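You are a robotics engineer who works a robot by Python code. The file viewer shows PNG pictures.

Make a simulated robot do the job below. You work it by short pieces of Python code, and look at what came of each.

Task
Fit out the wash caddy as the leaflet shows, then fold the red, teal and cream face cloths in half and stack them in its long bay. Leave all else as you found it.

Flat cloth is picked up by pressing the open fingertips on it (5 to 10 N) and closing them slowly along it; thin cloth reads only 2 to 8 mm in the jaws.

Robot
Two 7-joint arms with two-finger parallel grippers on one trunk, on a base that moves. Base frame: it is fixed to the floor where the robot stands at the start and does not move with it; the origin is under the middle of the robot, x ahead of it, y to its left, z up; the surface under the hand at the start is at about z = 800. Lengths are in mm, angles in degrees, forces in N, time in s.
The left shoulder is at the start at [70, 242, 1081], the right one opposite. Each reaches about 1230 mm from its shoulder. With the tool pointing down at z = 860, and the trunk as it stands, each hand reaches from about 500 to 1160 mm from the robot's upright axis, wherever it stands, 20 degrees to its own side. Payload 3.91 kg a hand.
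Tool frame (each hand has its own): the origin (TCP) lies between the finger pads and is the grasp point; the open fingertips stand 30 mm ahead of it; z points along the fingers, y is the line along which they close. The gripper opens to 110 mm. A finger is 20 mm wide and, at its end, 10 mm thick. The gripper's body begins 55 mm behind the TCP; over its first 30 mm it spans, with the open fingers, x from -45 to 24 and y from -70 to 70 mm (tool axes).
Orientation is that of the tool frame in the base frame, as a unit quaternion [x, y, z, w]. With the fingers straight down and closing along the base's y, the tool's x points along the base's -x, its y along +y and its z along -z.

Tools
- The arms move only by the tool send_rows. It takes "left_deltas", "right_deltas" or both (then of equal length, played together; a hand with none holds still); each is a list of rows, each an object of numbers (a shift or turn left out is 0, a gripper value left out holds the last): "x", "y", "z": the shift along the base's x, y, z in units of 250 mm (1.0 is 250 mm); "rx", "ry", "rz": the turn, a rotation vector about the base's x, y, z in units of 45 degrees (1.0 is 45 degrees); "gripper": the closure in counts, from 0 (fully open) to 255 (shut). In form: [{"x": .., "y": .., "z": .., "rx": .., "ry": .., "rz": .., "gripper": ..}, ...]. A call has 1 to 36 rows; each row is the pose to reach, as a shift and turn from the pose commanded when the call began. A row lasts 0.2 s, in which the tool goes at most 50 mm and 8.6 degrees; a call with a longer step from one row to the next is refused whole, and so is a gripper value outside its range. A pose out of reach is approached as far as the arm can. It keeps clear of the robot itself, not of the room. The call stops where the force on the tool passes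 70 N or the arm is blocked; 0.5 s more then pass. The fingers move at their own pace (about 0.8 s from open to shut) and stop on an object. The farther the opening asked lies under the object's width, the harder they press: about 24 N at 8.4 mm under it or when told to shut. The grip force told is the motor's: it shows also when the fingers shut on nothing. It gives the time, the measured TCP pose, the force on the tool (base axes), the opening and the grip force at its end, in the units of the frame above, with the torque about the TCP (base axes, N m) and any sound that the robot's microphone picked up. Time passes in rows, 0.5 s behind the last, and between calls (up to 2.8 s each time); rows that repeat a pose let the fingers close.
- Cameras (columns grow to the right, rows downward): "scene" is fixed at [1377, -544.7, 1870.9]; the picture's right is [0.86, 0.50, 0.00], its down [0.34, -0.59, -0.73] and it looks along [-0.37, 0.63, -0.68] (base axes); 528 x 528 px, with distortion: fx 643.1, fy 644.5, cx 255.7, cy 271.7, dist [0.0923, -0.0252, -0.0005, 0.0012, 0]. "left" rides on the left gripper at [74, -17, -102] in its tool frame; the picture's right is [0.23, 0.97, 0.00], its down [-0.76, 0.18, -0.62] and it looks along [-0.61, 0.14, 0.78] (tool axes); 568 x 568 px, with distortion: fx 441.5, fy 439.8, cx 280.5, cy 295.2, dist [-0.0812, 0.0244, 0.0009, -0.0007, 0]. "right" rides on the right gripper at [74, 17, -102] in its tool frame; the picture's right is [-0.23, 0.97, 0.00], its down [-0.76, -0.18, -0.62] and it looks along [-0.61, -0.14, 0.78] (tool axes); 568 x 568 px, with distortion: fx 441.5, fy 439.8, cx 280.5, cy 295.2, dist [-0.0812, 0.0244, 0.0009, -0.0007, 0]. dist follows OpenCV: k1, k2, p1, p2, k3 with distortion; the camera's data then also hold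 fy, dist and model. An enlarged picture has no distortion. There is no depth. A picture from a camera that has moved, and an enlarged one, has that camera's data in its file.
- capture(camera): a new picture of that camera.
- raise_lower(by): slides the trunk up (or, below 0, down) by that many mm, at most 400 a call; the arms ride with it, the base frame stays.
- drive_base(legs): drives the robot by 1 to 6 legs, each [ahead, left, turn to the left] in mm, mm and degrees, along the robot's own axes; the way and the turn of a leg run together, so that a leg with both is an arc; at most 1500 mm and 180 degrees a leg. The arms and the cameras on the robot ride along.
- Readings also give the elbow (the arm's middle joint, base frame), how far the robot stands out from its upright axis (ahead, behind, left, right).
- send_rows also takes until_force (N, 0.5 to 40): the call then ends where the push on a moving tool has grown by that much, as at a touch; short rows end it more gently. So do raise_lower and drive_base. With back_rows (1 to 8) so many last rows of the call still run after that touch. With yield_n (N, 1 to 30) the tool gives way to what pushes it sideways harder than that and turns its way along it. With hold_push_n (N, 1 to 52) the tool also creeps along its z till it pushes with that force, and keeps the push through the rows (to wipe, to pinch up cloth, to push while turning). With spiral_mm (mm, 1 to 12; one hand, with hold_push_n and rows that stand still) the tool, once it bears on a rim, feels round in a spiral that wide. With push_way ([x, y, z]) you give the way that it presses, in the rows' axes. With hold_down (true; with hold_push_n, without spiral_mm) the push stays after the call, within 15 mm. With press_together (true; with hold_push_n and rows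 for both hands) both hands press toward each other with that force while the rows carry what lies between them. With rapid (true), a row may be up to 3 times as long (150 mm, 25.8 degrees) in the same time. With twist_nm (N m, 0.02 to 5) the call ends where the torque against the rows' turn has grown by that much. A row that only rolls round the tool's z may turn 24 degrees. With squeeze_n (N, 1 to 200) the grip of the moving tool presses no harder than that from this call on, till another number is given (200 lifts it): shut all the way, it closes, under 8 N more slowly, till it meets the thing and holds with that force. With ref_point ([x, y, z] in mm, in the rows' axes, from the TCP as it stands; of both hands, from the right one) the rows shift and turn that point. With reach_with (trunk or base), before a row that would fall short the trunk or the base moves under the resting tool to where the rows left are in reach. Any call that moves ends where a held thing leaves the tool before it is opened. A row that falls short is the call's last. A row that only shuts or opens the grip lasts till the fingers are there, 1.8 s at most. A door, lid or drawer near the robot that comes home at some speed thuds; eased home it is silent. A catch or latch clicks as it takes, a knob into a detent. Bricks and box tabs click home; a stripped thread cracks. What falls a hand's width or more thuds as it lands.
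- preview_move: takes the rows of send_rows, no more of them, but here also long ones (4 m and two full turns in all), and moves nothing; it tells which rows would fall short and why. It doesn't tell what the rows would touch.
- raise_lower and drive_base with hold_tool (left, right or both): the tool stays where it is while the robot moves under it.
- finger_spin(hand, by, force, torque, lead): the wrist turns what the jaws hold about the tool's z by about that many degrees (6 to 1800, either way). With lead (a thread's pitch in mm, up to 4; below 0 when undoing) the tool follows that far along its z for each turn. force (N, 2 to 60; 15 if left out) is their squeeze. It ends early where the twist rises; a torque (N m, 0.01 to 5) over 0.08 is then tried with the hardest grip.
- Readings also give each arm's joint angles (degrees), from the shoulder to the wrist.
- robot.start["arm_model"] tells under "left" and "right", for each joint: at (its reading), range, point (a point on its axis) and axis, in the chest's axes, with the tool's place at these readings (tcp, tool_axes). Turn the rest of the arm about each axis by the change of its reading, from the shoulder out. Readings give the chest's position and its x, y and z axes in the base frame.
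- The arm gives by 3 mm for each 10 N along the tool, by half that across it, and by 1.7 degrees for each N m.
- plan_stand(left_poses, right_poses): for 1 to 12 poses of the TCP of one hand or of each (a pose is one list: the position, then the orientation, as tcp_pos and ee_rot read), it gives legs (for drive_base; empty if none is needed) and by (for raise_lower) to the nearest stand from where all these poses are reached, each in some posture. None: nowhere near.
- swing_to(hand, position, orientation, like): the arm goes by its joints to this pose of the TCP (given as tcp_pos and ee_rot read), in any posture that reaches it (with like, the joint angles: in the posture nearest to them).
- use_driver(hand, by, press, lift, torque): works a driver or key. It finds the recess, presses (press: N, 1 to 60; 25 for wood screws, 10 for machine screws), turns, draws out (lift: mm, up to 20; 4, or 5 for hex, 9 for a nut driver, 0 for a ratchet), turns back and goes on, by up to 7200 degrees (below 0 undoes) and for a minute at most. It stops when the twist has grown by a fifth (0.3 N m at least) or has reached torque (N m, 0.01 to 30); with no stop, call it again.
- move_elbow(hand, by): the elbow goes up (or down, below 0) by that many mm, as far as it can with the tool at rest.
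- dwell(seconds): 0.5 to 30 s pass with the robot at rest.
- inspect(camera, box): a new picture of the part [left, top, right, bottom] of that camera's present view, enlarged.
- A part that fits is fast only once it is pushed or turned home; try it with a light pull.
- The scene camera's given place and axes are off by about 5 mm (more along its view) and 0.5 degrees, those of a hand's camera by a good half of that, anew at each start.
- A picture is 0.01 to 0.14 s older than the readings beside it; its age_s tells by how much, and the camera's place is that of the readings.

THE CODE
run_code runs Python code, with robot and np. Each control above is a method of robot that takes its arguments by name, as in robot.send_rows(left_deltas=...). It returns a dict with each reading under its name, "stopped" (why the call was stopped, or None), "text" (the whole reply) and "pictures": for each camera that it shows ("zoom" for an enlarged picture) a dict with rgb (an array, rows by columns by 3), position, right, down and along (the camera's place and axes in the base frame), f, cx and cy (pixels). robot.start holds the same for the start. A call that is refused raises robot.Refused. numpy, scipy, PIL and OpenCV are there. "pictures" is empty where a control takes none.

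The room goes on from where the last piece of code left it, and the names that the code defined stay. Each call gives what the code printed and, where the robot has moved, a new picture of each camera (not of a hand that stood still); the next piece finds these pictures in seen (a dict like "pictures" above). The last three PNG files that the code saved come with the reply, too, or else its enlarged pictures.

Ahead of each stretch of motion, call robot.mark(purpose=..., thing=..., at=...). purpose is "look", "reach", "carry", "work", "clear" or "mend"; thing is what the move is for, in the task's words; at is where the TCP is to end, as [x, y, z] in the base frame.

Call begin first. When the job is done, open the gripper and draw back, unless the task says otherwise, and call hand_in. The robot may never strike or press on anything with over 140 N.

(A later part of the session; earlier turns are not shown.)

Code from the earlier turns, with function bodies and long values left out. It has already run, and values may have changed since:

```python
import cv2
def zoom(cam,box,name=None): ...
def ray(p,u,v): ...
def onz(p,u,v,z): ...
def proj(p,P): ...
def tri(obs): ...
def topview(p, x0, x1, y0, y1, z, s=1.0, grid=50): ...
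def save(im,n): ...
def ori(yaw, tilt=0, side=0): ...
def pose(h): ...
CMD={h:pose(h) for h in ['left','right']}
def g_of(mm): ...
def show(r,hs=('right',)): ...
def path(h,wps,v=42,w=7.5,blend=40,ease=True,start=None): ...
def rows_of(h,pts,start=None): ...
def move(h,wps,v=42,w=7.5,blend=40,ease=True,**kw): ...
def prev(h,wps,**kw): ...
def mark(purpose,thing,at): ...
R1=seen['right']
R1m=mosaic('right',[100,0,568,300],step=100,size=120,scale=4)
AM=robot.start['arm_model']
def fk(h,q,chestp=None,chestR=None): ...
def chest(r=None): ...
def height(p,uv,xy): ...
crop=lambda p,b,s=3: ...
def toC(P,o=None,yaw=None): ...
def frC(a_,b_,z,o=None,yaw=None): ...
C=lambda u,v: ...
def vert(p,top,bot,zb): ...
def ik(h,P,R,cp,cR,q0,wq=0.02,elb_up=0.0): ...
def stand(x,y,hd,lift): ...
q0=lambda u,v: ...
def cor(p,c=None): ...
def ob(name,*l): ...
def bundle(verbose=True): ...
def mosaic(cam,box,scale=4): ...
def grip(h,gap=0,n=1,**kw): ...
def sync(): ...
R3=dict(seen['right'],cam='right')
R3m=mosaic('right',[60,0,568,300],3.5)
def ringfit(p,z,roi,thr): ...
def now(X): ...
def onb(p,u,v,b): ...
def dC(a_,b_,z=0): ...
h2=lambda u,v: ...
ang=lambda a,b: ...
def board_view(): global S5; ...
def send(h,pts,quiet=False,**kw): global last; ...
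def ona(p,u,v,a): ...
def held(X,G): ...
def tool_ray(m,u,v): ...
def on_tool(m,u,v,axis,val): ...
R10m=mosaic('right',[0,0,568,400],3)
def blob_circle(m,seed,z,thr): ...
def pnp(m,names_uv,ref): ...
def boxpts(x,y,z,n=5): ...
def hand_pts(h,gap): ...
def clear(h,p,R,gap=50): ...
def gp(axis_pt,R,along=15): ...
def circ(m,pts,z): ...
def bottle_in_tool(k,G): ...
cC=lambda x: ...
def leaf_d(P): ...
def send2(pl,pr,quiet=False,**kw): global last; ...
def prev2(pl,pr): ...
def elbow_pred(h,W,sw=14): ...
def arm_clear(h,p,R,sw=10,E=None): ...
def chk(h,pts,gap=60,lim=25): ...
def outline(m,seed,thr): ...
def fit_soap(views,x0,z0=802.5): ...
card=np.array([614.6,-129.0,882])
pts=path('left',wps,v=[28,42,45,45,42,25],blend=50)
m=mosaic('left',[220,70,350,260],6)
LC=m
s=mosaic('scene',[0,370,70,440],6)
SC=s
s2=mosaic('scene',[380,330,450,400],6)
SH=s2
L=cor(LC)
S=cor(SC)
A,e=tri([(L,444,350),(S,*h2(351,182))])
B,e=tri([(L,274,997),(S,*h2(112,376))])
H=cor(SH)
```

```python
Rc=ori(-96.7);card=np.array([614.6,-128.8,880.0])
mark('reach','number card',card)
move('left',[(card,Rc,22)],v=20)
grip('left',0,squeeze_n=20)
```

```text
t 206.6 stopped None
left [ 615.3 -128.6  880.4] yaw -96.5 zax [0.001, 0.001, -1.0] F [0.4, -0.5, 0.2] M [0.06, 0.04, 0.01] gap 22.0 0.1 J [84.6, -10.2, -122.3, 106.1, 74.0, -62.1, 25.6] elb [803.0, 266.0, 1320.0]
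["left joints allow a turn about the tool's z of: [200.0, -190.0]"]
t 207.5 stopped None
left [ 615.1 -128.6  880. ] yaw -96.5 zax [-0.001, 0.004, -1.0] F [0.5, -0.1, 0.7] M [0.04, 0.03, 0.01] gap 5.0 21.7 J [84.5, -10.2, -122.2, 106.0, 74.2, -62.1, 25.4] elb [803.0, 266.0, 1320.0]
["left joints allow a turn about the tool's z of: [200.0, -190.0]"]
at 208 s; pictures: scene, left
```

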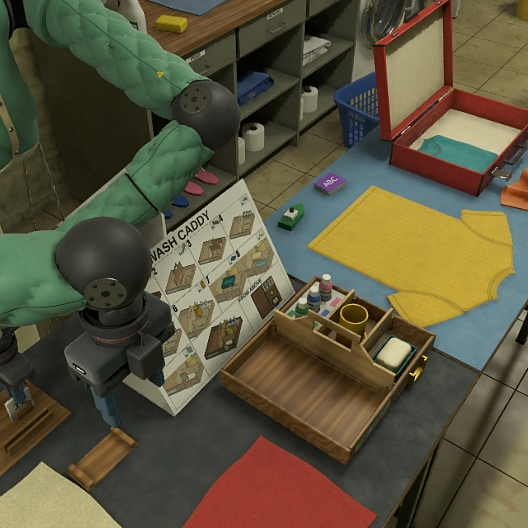

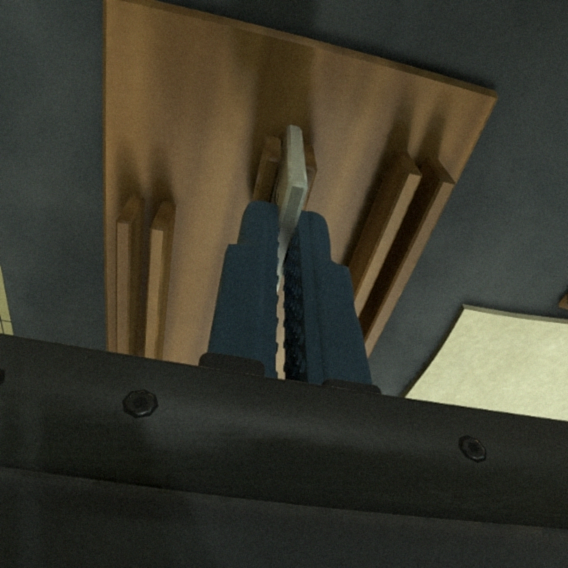

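```python
Rh=ori(-97.1);hold=frC(304.6,258.0,883.2)
p0=CMD['left'][0]
wps=[(p0+[0,0,60],Rc),((680,-135,1020),Rc),((820,-100,1070),Rc),((1000,90,1075),Rh),(hold+[-40,-30,175],Rh),(hold+[0,0,100],Rh),(hold+[0,0,52],Rh)]
pts=path('left',wps,v=[25,42,45,45,45,35,22],blend=[25,50,50,50,50,30])
ok=chk('left',pts,10,25);print(ok)
print(chk('left',pts+[(hold+[0,0,20],Rh,None),(hold+[0,0,-3],Rh,None)],10,25))
if ok:
    mark('carry','number card',hold)
    send('left',pts)
```

```text
hand 69 arm 49 reach 664 997 rows 27
True
hand 69 arm 49 reach 664 1013 rows 29
True
t 213.4 stopped None
left [1246.9  335.1  934.4] yaw -97.1 zax [0.001, 0.008, -1.0] F [0.4, -0.6, -0.3] M [0.08, 0.04, 0.01] gap 5.0 22.0 J [82.2, 17.5, -109.2, 45.8, 99.2, -68.9, -69.1] elb [801.0, 522.0, 1306.0]
["left joints allow a turn about the tool's z of: [100.0, -250.0]"]
at 213 s; pictures: scene, left
```

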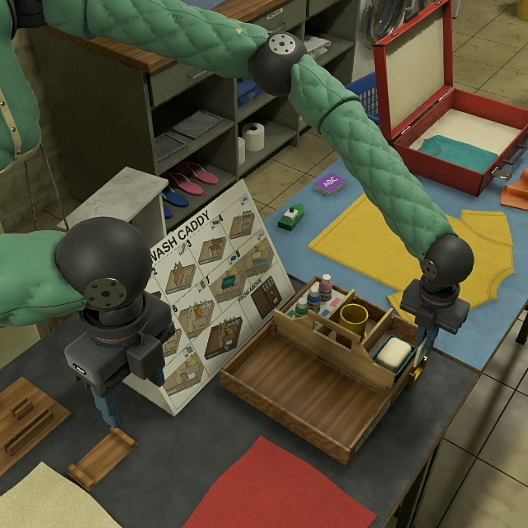

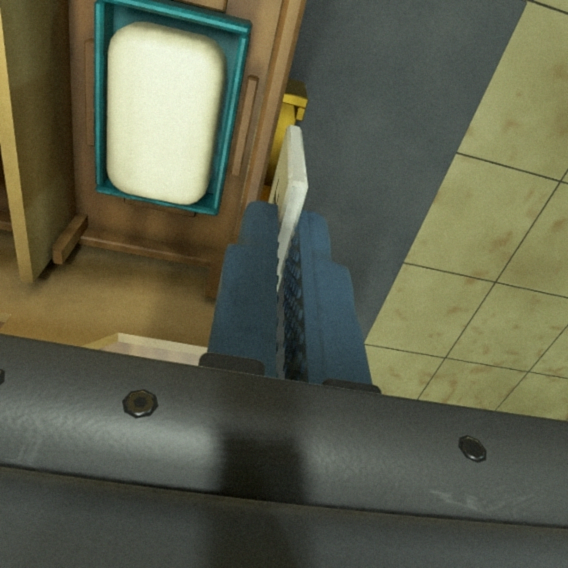

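```python
LH=mosaic('left',[235,50,345,230],6);save(LH,'a.png')
SH2=mosaic('scene',[380,330,450,400],6);save(crop(SH2,(0,0,420,420),2),'b.png')
```

```text
at 213 s; pictures: a.png, b.png
```

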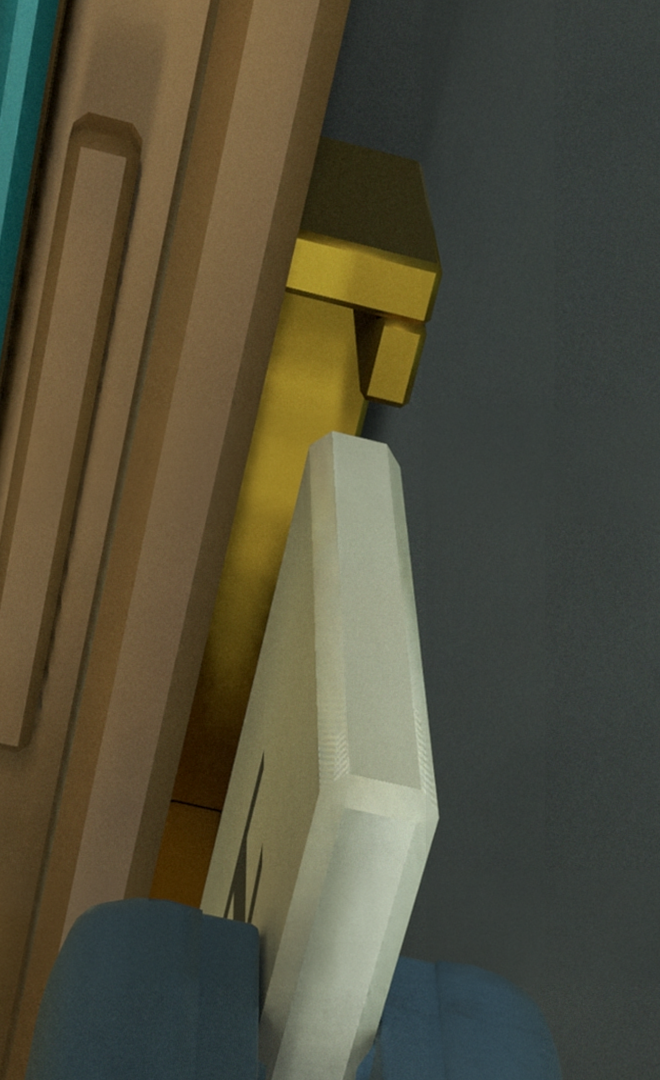

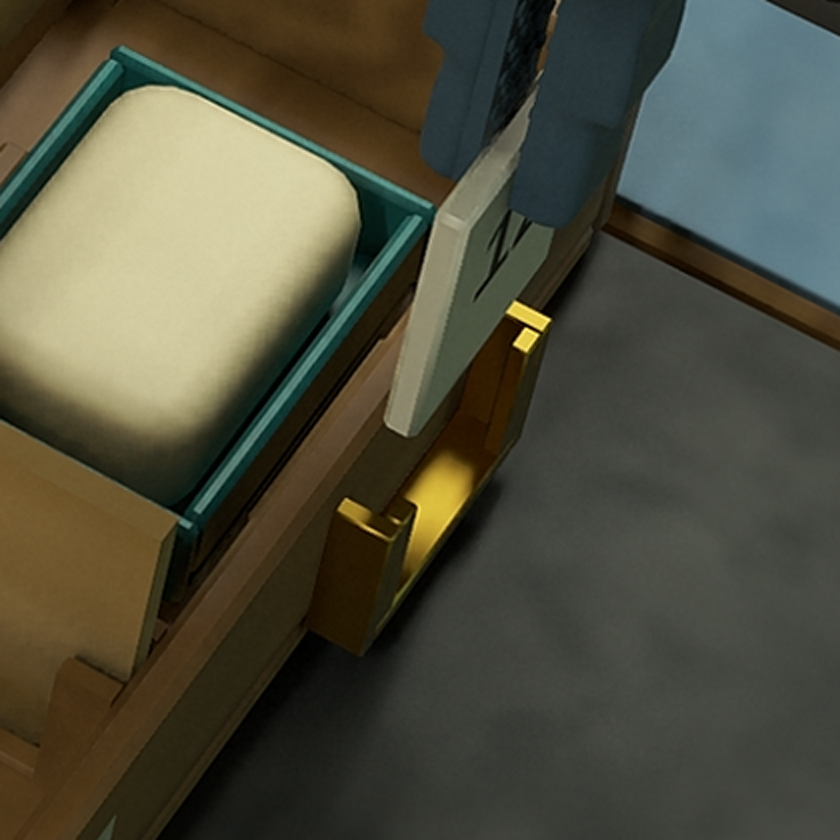

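```python
L=cor(LH);S=cor(SH2);p,R=pose('left');print('tcp',toC(p))
np.set_printoptions(precision=2,suppress=True)
X,e=tri([(L,435,272),(S,*h2(550,322))]);print('left arm outer top corner',toC(X),e)
X,e=tri([(L,386,398),(S,*h2(520,349))]);print('lip end',toC(X),e)
zt=X[2]
for z in [839,840,841]:
  print(z,{nm:toC(onz(L,u,v,z))[:2].round(1).tolist() for nm,(u,v) in dict(arm_out=(435,272),arm_in_o=(425,319),arm_in_w=(287,290),lip_in0=(383,322),lip_in1=(367,398)).items()})
print('wall outer top edge',[toC(onz(L,u,v,850.4)) for u,v in [(350,0),(287,290),(150,895)]])
print('right arm floor line',[toC(onz(L,u,v,z)) for u,v in [(195,804)] for z in (810,811,812)])
zb=p[2]-72.2
print('card bottom',[toC(onz(L,u,v,zb+1.2)) for u,v in [(333,432),(387,444)]])
print('card top',[toC(onz(L,u,v,zb+55-1.2)) for u,v in [(350,775),(420,790)]])
print('scene card bottom',[toC(onz(S,*h2(u,v),zb+1)) for u,v in [(389,428),(408,436)]], 'top',[toC(onz(S,*h2(u,v),zb+54)) for u,v in [(443,212),(463,222)]])
```

```text
tcp [305.9 258.1 934.4]
left arm outer top corner [310.19 287.8  840.9 ] [0.5, 0.5]
lip end [308.92 278.96 841.34] [0.6, 0.6]
839 {'arm_out': [310.9, 287.5], 'arm_in_o': [311.1, 284.3], 'arm_in_w': [301.1, 284.0], 'lip_in0': [308.2, 283.5], 'lip_in1': [308.4, 278.2]}
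840 {'arm_out': [310.8, 287.8], 'arm_in_o': [310.9, 284.6], 'arm_in_w': [301.0, 284.3], 'lip_in0': [308.1, 283.7], 'lip_in1': [308.3, 278.4]}
841 {'arm_out': [310.7, 288.0], 'arm_in_o': [310.8, 284.8], 'arm_in_w': [300.9, 284.5], 'lip_in0': [308.0, 284.0], 'lip_in1': [308.2, 278.7]}
wall outer top edge [array([300.27, 304.3 , 850.4 ]), array([300.37, 286.81, 850.4 ]), array([300.21, 241.92, 850.4 ])]
right arm floor line [array([304.87, 232.04, 810.  ]), array([304.8 , 232.48, 811.  ]), array([304.73, 232.93, 812.  ])]
card bottom [array([304.39, 282.37, 863.4 ]), array([307.93, 282.43, 863.4 ])]
card top [array([304.35, 282.18, 916.  ]), array([307.83, 282.21, 916.  ])]
scene card bottom [array([303.75, 232.  , 863.2 ]), array([307.02, 232.38, 863.2 ])] top [array([303.04, 233.43, 916.2 ]), array([306.56, 233.48, 916.2 ])]
at 213 s; pictures: none, as the robot has not moved
```

```python
pts=[(frC(303.7,258.9,z),Rh,None) for z in [929,923,919,916]]
r=send('left',pts,until_force=4);print(toC(pose('left')[0]))
LH=mosaic('left',[235,50,345,230],6);save(LH,'a.png')
SH2=mosaic('scene',[380,330,450,400],6);save(crop(SH2,(0,0,420,420),2),'b.png')
```

```text
t 214.7 stopped None
left [1246.1  336.6  915.7] yaw -97.1 zax [0.002, 0.007, -1.0] F [0.5, -0.5, -0.1] M [0.06, 0.05, 0.01] gap 5.0 21.9 J [81.4, 16.8, -110.5, 44.3, 100.3, -67.6, -69.9] elb [801.0, 516.0, 1297.0]
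["left joints allow a turn about the tool's z of: [100.0, -250.0]"]
[304.97 259.48 915.7 ]
at 215 s; pictures: scene, left, a.png, b.png
```

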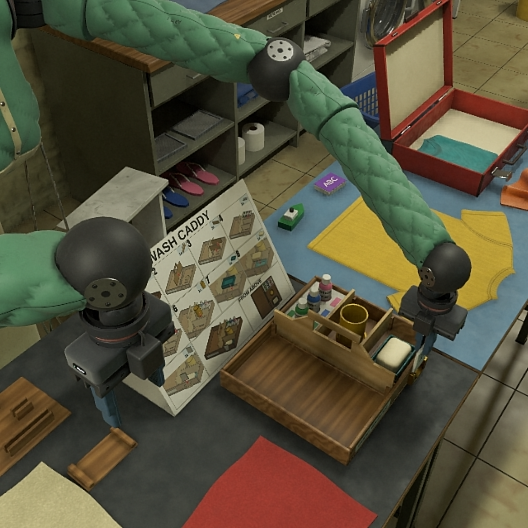

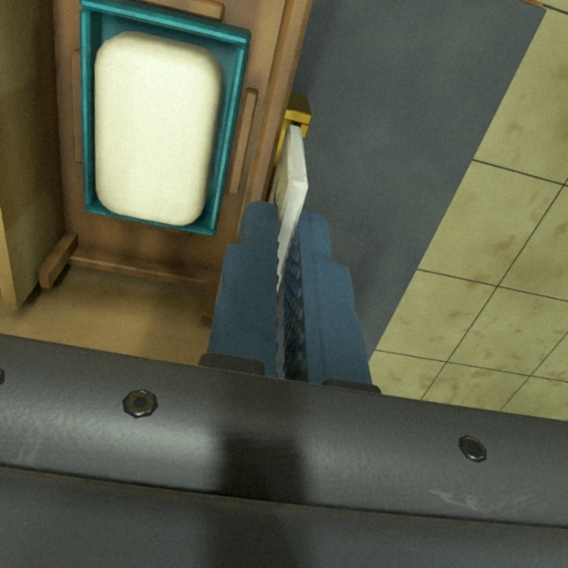

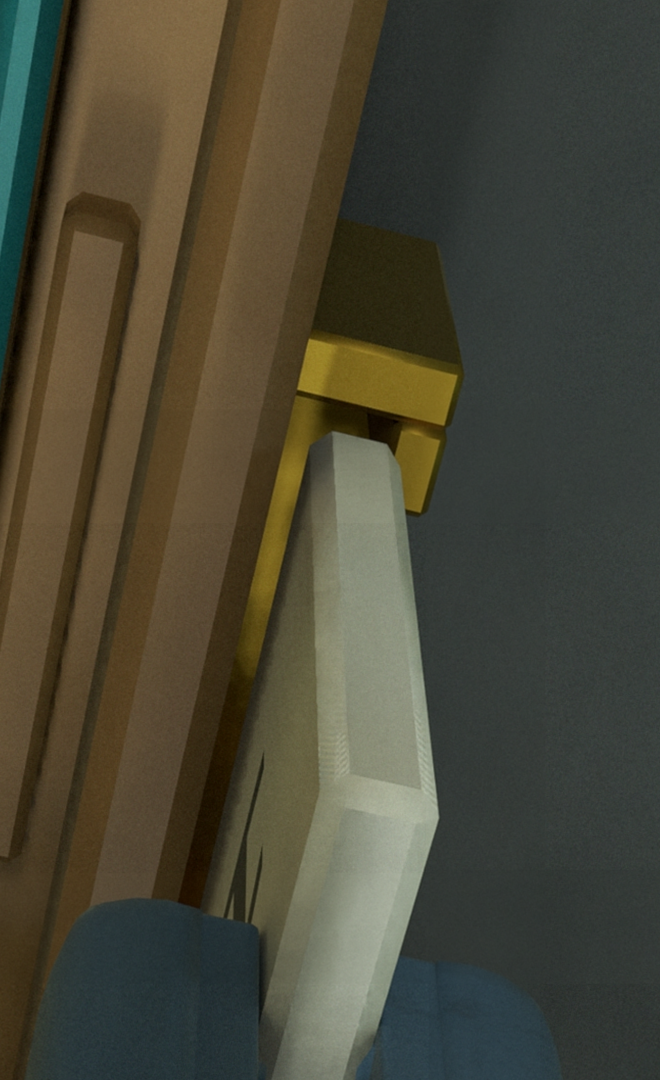

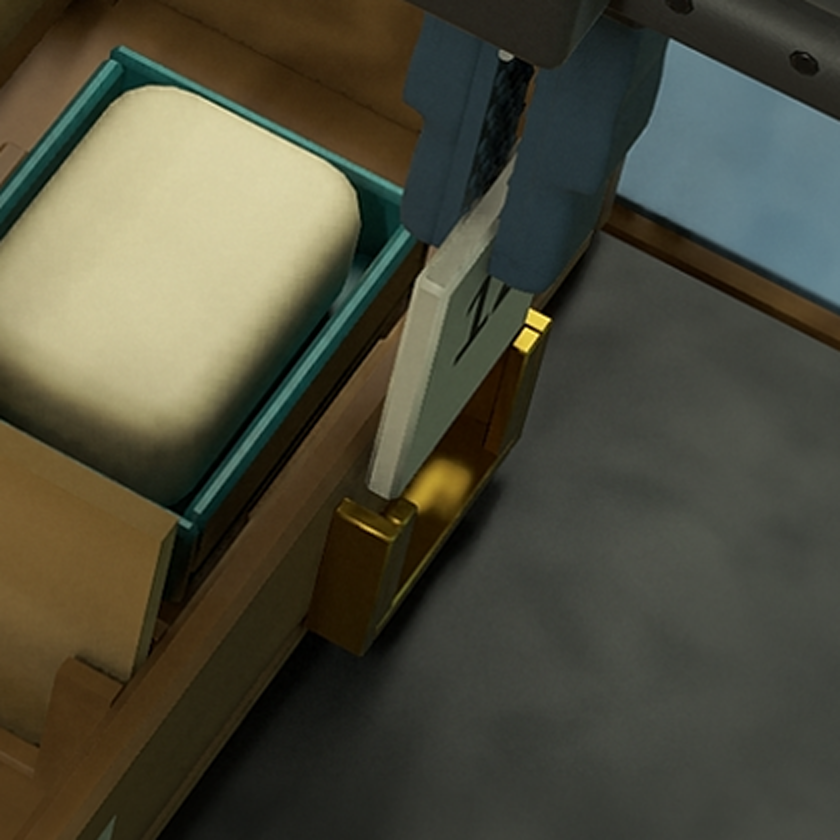

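```python
pts=[(frC(302.6,258.5,z),Rh,None) for z in [914.5,912.5,910.5,908,904,899,894,890,887,885,883.5,882,880.5,879]]
r=send('left',pts,until_force=5);print(toC(pose('left')[0]))
SH2=mosaic('scene',[380,330,450,400],6);save(crop(SH2,(0,0,420,420),2),'b.png')
```

```text
t 217.7 stopped stopped in row 13 (left hand): the force on the tool changed by as much as was asked; the commanded pose now lies on the row's line, as far along as the tool got
left [1244.3  336.1  885.8] yaw -97.1 zax [-0.001, 0.004, -1.0] F [1.0, -0.3, 1.5] M [0.05, 0.05, 0.01] gap 5.0 21.4 J [78.9, 15.6, -109.3, 41.4, 99.4, -66.8, -71.3] elb [799.0, 505.0, 1275.0]
["left joints allow a turn about the tool's z of: [90.0, -250.0]", "stopped in row 13 (left hand): the force on the tool changed by as much as was asked; the commanded pose now lies on the row's line, as far along as the tool got"]
[303.24 258.77 885.8 ]
at 218 s; pictures: scene, left, b.png
```

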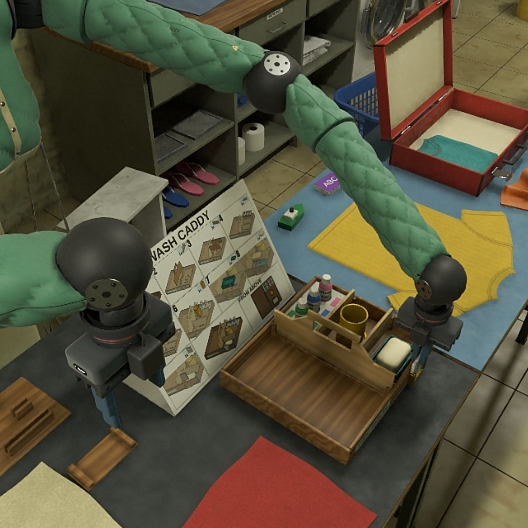

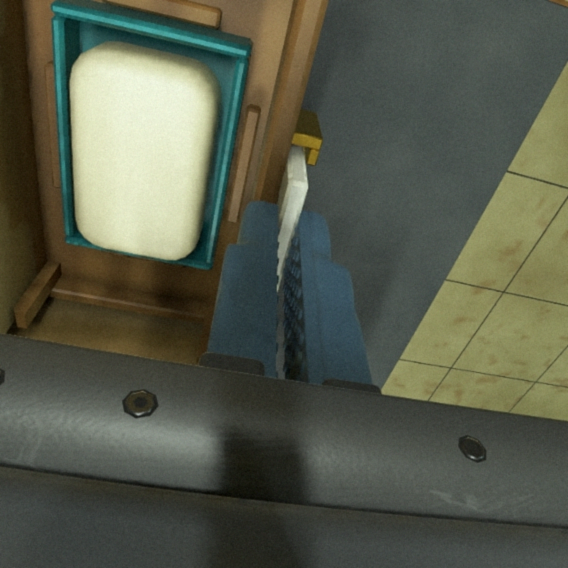

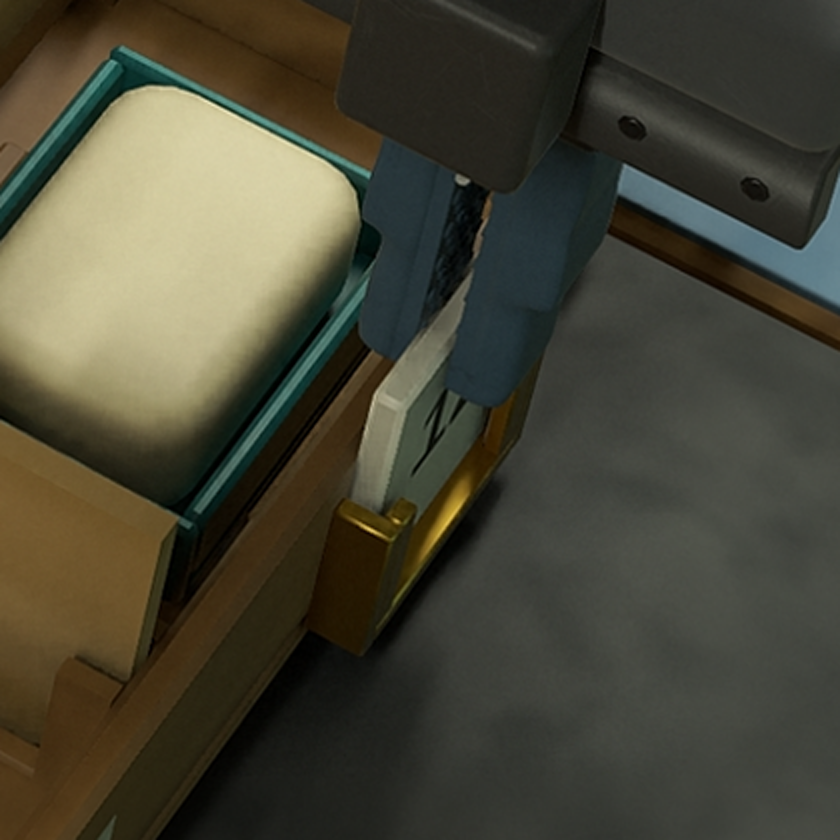

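```python
mark('clear','number card',CMD['left'][0]+[0,0,70])
grip('left',24)
SH2=mosaic('scene',[380,330,450,400],6);save(crop(SH2,(0,0,420,420),2),'b.png')
LH=mosaic('left',[235,70,345,250],6);save(LH,'a.png')
```

```text
t 218.5 stopped None
left [1244.2  336.4  885.5] yaw -97.0 zax [-0.001, 0.004, -1.0] F [0.5, -0.6, 0.1] M [0.09, 0.05, 0.0] gap 24.0 0.0 J [78.9, 15.6, -109.3, 41.3, 99.5, -66.8, -71.3] elb [799.0, 505.0, 1275.0]
["left joints allow a turn about the tool's z of: [90.0, -250.0]"]
at 218 s; pictures: scene, left, b.png, a.png
```

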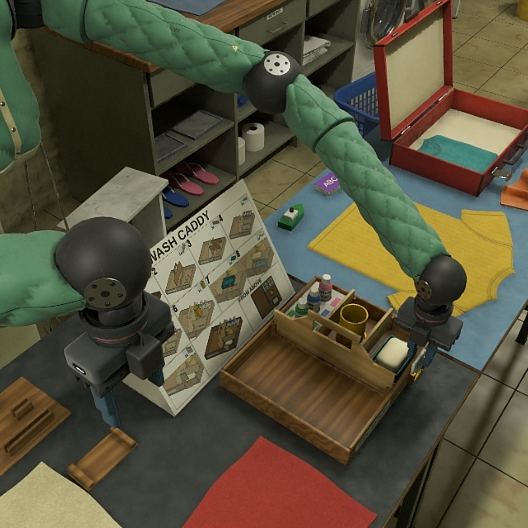

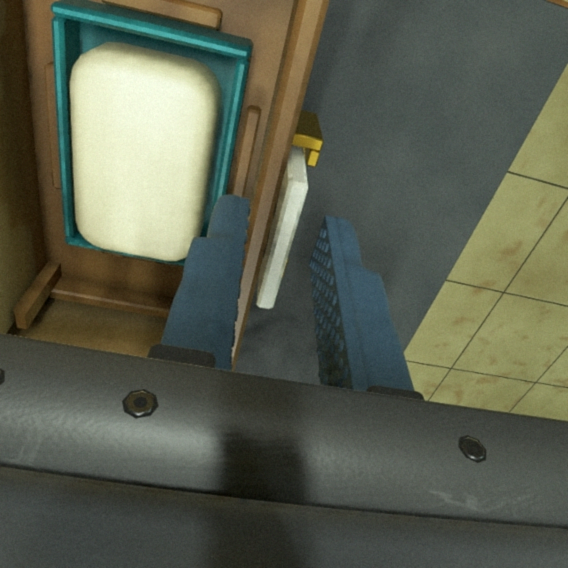

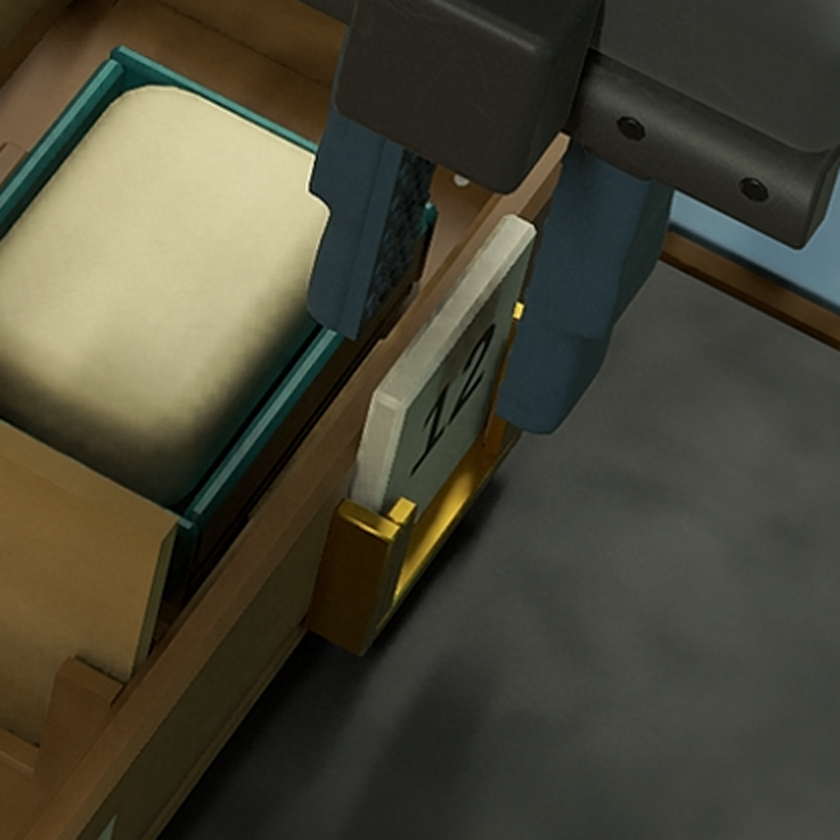

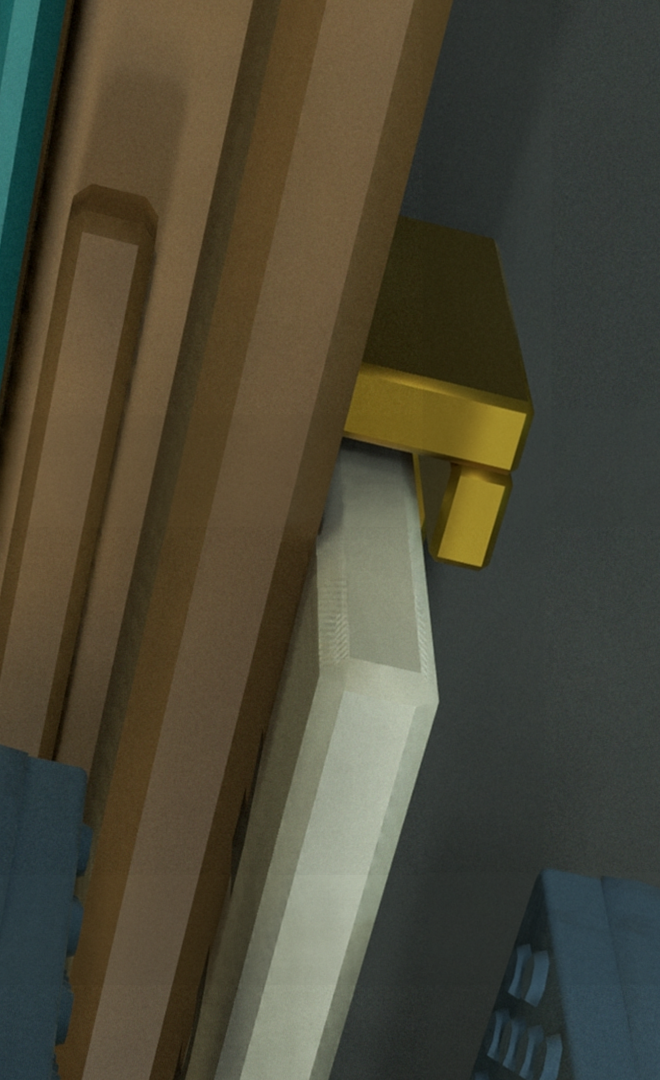

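```python
for h in ['left','right']: print(h,AM[h]['range'])
RM=mosaic('right',[0,0,568,420],2);save(RM,'a.png')
save(topview(cor(RM),900,1350,-520,100,804.5,1.6),'b.png')
save(topview(cor(R10m),620,1070,-520,-100,804.5,2),'c.png')
```

```text
left [[-66.0, 170.0], [-23.0, 147.0], [-147.0, 147.0], [2.0, 144.0], [-164.0, 164.0], [-115.0, 115.0], [-172.0, 172.0]]
right [[-66.0, 170.0], [-23.0, 147.0], [-147.0, 147.0], [2.0, 144.0], [-164.0, 164.0], [-115.0, 115.0], [-172.0, 172.0]]
at 218 s; pictures: a.png, b.png, c.png
```

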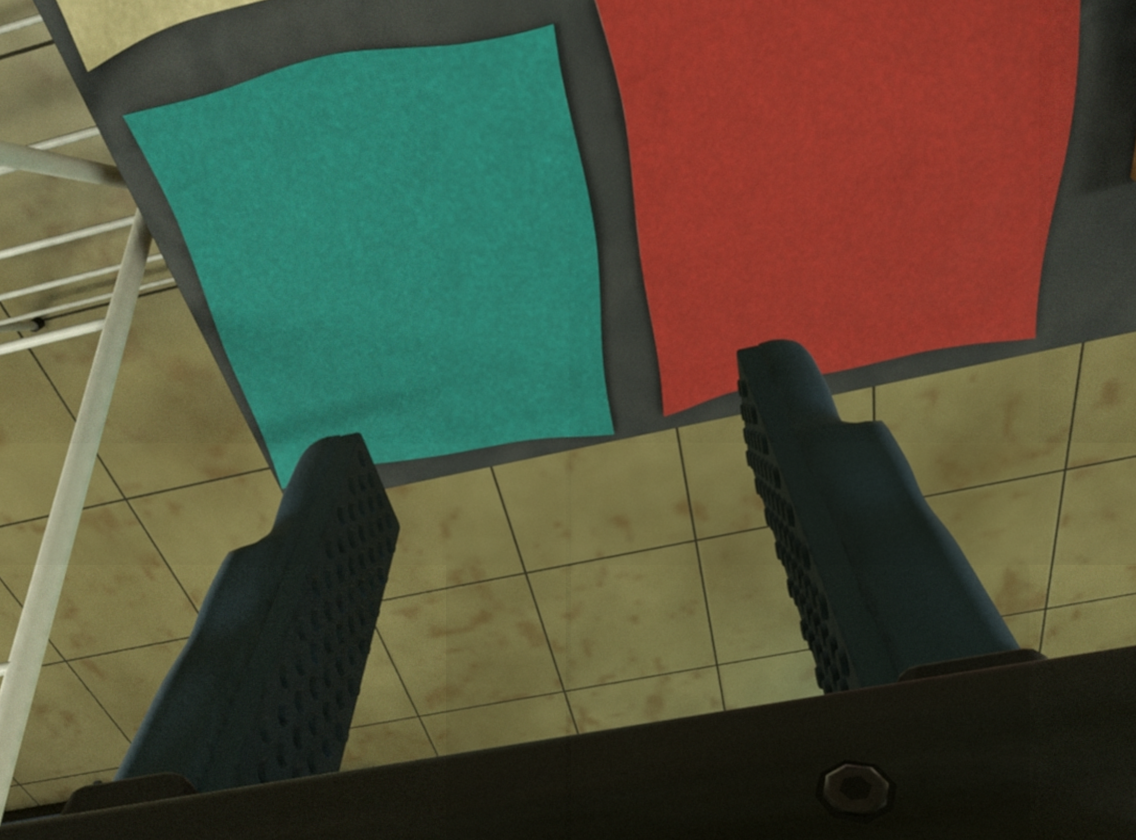

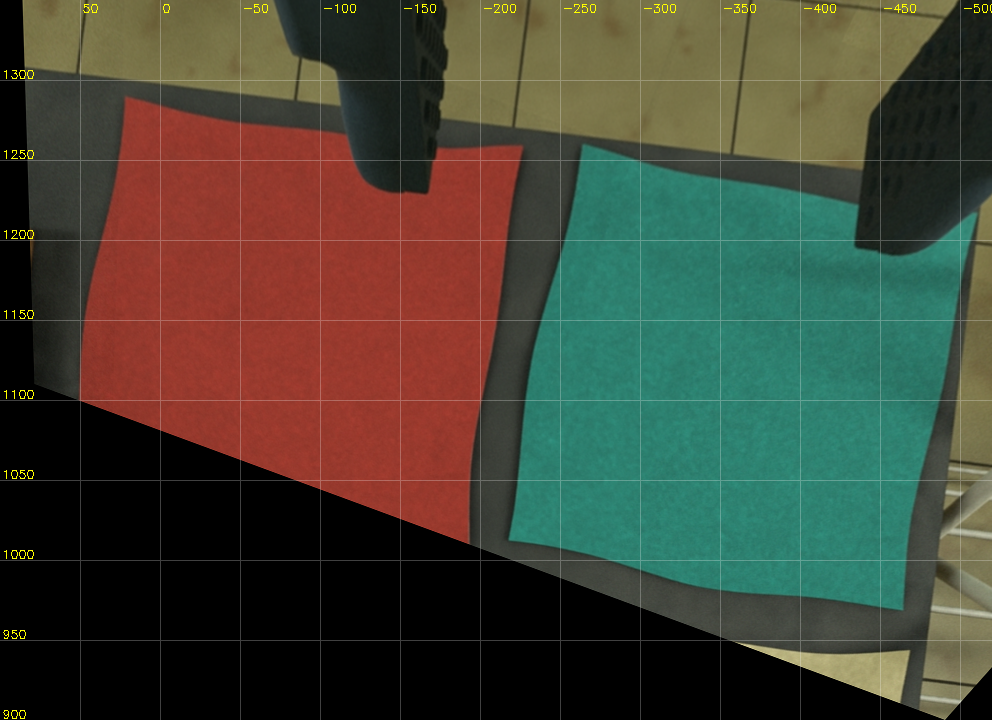

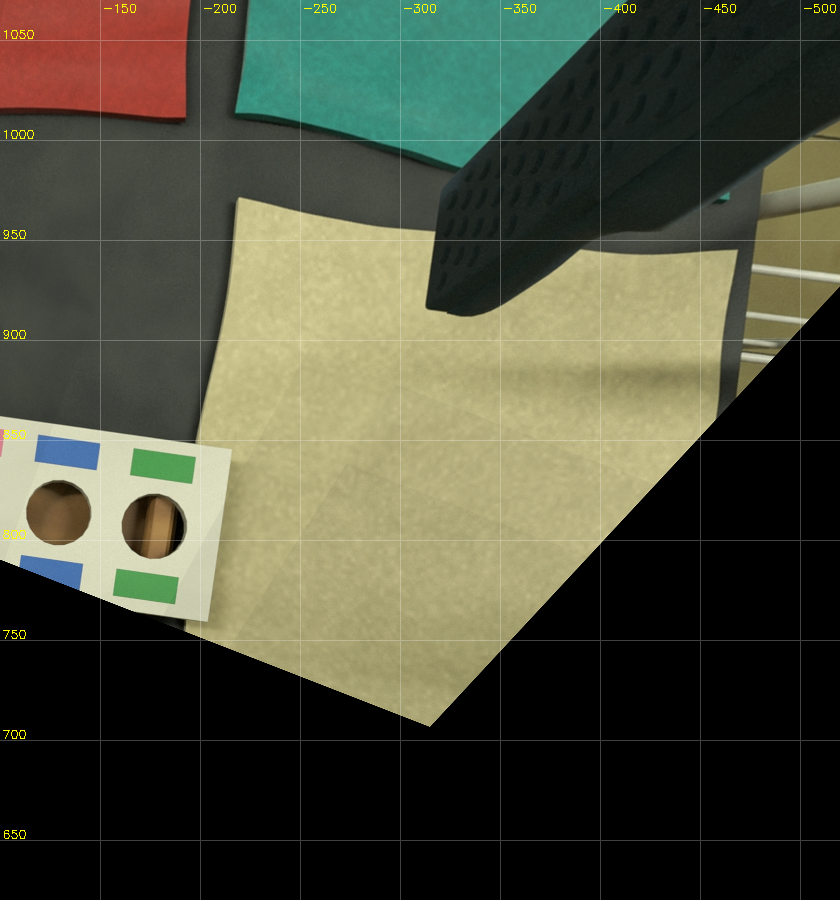

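```python
names=[k for k,v in globals().items() if isinstance(v,dict) and 'rgb' in v and 'position' in v]
for k in names:
    v=globals()[k]
    if k[0] in 'RL' : print(k,v['rgb'].shape,np.round(v['position']).tolist(),np.round(v['along'],2).tolist())
def sheet(ps,w=380):
    ims=[cv2.resize(p['rgb'],(w,w),interpolation=cv2.INTER_AREA) for p in ps]
    while len(ims)%3: ims.append(np.zeros_like(ims[0]))
    return np.vstack([np.hstack(ims[i:i+3]) for i in range(0,len(ims),3)])
ks=[k for k in names if k[0]=='R' and globals()[k]['rgb'].shape[:2]==(568,568)]
print(ks)
save(sheet([robot.start['pictures']['right']]+[globals()[k] for k in ks[:8]]),'a.png')
if len(ks)>8: save(sheet([globals()[k] for k in ks[8:17]]),'b.png')
```

```text
LF (1530, 1320, 3) [1377.0, -545.0, 1871.0] [-0.37, 0.63, -0.68]
R0 (568, 568, 3) [566.0, -15.0, 1127.0] [0.61, -0.14, -0.78]
L0 (568, 568, 3) [589.0, 580.0, 1152.0] [0.61, 0.14, -0.78]
R1 (568, 568, 3) [674.0, -60.0, 1374.0] [-0.21, -0.59, -0.78]
R1m (1200, 1872, 3) [674.0, -60.0, 1374.0] [-0.21, -0.59, -0.78]
R2m (1280, 1560, 3) [576.0, -146.0, 1179.0] [-0.21, -0.59, -0.78]
R3 (568, 568, 3) [788.0, -11.0, 1343.0] [-0.21, -0.59, -0.78]
L3 (568, 568, 3) [802.0, 732.0, 1352.0] [0.6, 0.14, -0.78]
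R3m (1050, 1778, 3) [788.0, -11.0, 1343.0] [-0.21, -0.59, -0.78]
L3m (1080, 1440, 3) [802.0, 732.0, 1352.0] [0.6, 0.14, -0.78]
R4m (1190, 1778, 3) [1009.0, 298.0, 1106.0] [0.58, -0.21, -0.78]
R5m (1360, 1480, 3) [1010.0, 298.0, 1067.0] [0.61, -0.22, -0.76]
R6m (1320, 1600, 3) [687.0, -88.0, 1066.0] [-0.2, -0.59, -0.78]
R7m (1190, 1778, 3) [1070.0, 434.0, 1024.0] [-0.21, -0.59, -0.78]
R8m (1500, 1490, 3) [1164.0, 424.0, 1024.0] [-0.21, -0.59, -0.78]
R9m (1400, 1400, 3) [1164.0, 426.0, 981.0] [-0.21, -0.59, -0.78]
R10m (1200, 1704, 3) [751.0, -99.0, 1213.0] [0.58, -0.23, -0.78]
R11m (1020, 1704, 3) [740.0, -100.0, 964.0] [0.58, -0.23, -0.78]
R12m (1140, 1704, 3) [741.0, -100.0, 978.0] [0.58, -0.23, -0.78]
R13m (1140, 1704, 3) [923.0, 397.0, 993.0] [0.58, -0.21, -0.78]
R14m (1140, 1704, 3) [640.0, -111.0, 1030.0] [0.63, 0.49, -0.6]
R15m (1200, 1440, 3) [1014.0, 395.0, 1030.0] [-0.21, -0.59, -0.78]
R16m (1200, 1200, 3) [890.0, -61.0, 1051.0] [0.51, 0.36, -0.78]
L17 (568, 568, 3) [677.0, 574.0, 1305.0] [0.08, -0.62, -0.78]
R17 (568, 568, 3) [959.0, -195.0, 1263.0] [0.58, -0.21, -0.78]
L17a (1380, 1200, 3) [677.0, 574.0, 1305.0] [0.08, -0.62, -0.78]
L17b (1500, 1390, 3) [677.0, 574.0, 1305.0] [0.08, -0.62, -0.78]
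RG (1200, 1440, 3) [1014.0, 395.0, 1030.0] [-0.21, -0.59, -0.78]
R18 (568, 568, 3) [960.0, -195.0, 1372.0] [0.58, -0.21, -0.78]
R18m (870, 1704, 3) [960.0, -195.0, 1372.0] [0.58, -0.21, -0.78]
L19 (1140, 1704, 3) [615.0, 384.0, 1048.0] [0.08, -0.62, -0.78]
L20 (1360, 1760, 3) [1017.0, 350.0, 1013.0] [0.62, 0.07, -0.78]
L21 (1600, 1500, 3) [1019.0, 350.0, 998.0] [0.62, 0.06, -0.78]
L22 (1140, 1704, 3) [625.0, 57.0, 1019.0] [-0.0, -0.62, -0.78]
L23 (1140, 1704, 3) [627.0, 57.0, 944.0] [-0.0, -0.62, -0.78]
L24 (1140, 1704, 3) [1115.0, 337.0, 969.0] [0.62, 0.07, -0.78]
L25 (1280, 1472, 3) [546.0, 150.0, 1019.0] [0.39, -0.48, -0.78]
LC (1140, 780, 3) [606.0, -55.0, 1030.0] [0.08, -0.61, -0.79]
L (1080, 660, 3) [1239.0, 411.0, 1037.0] [0.06, -0.62, -0.79]
LH (1080, 660, 3) [1237.0, 411.0, 989.0] [0.06, -0.62, -0.78]
RM (840, 1136, 3) [957.0, -197.0, 1372.0] [0.58, -0.21, -0.78]
['R0', 'R1', 'R3', 'R17', 'R18']
at 218 s; pictures: a.png
```

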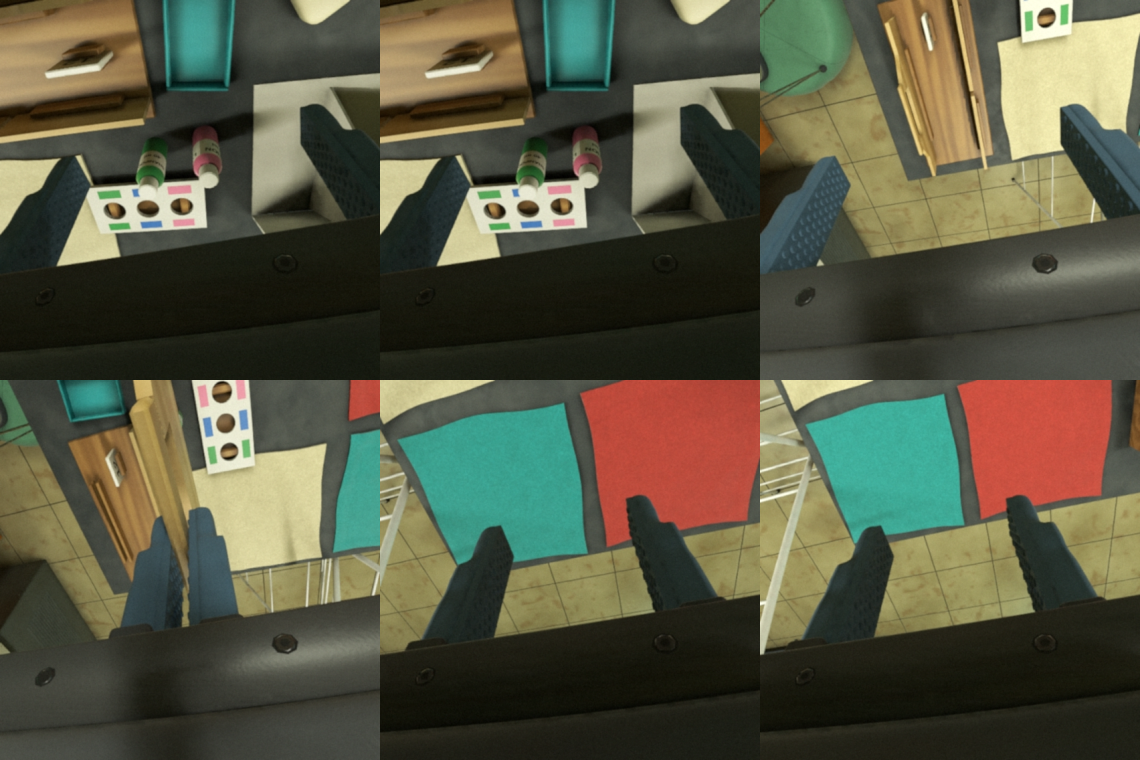

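```python
a=topview(cor(dict(R1,cam='right')),-700,1500,-1900,100,0,0.4,200);b=topview(cor(dict(R3,cam='right')),-700,1500,-1900,100,0,0.4,200)
save(np.hstack([a,b]),'a.png')
save(R1m,'b.png');save(R3m,'c.png')
```

```text
at 218 s; pictures: a.png, b.png, c.png
```

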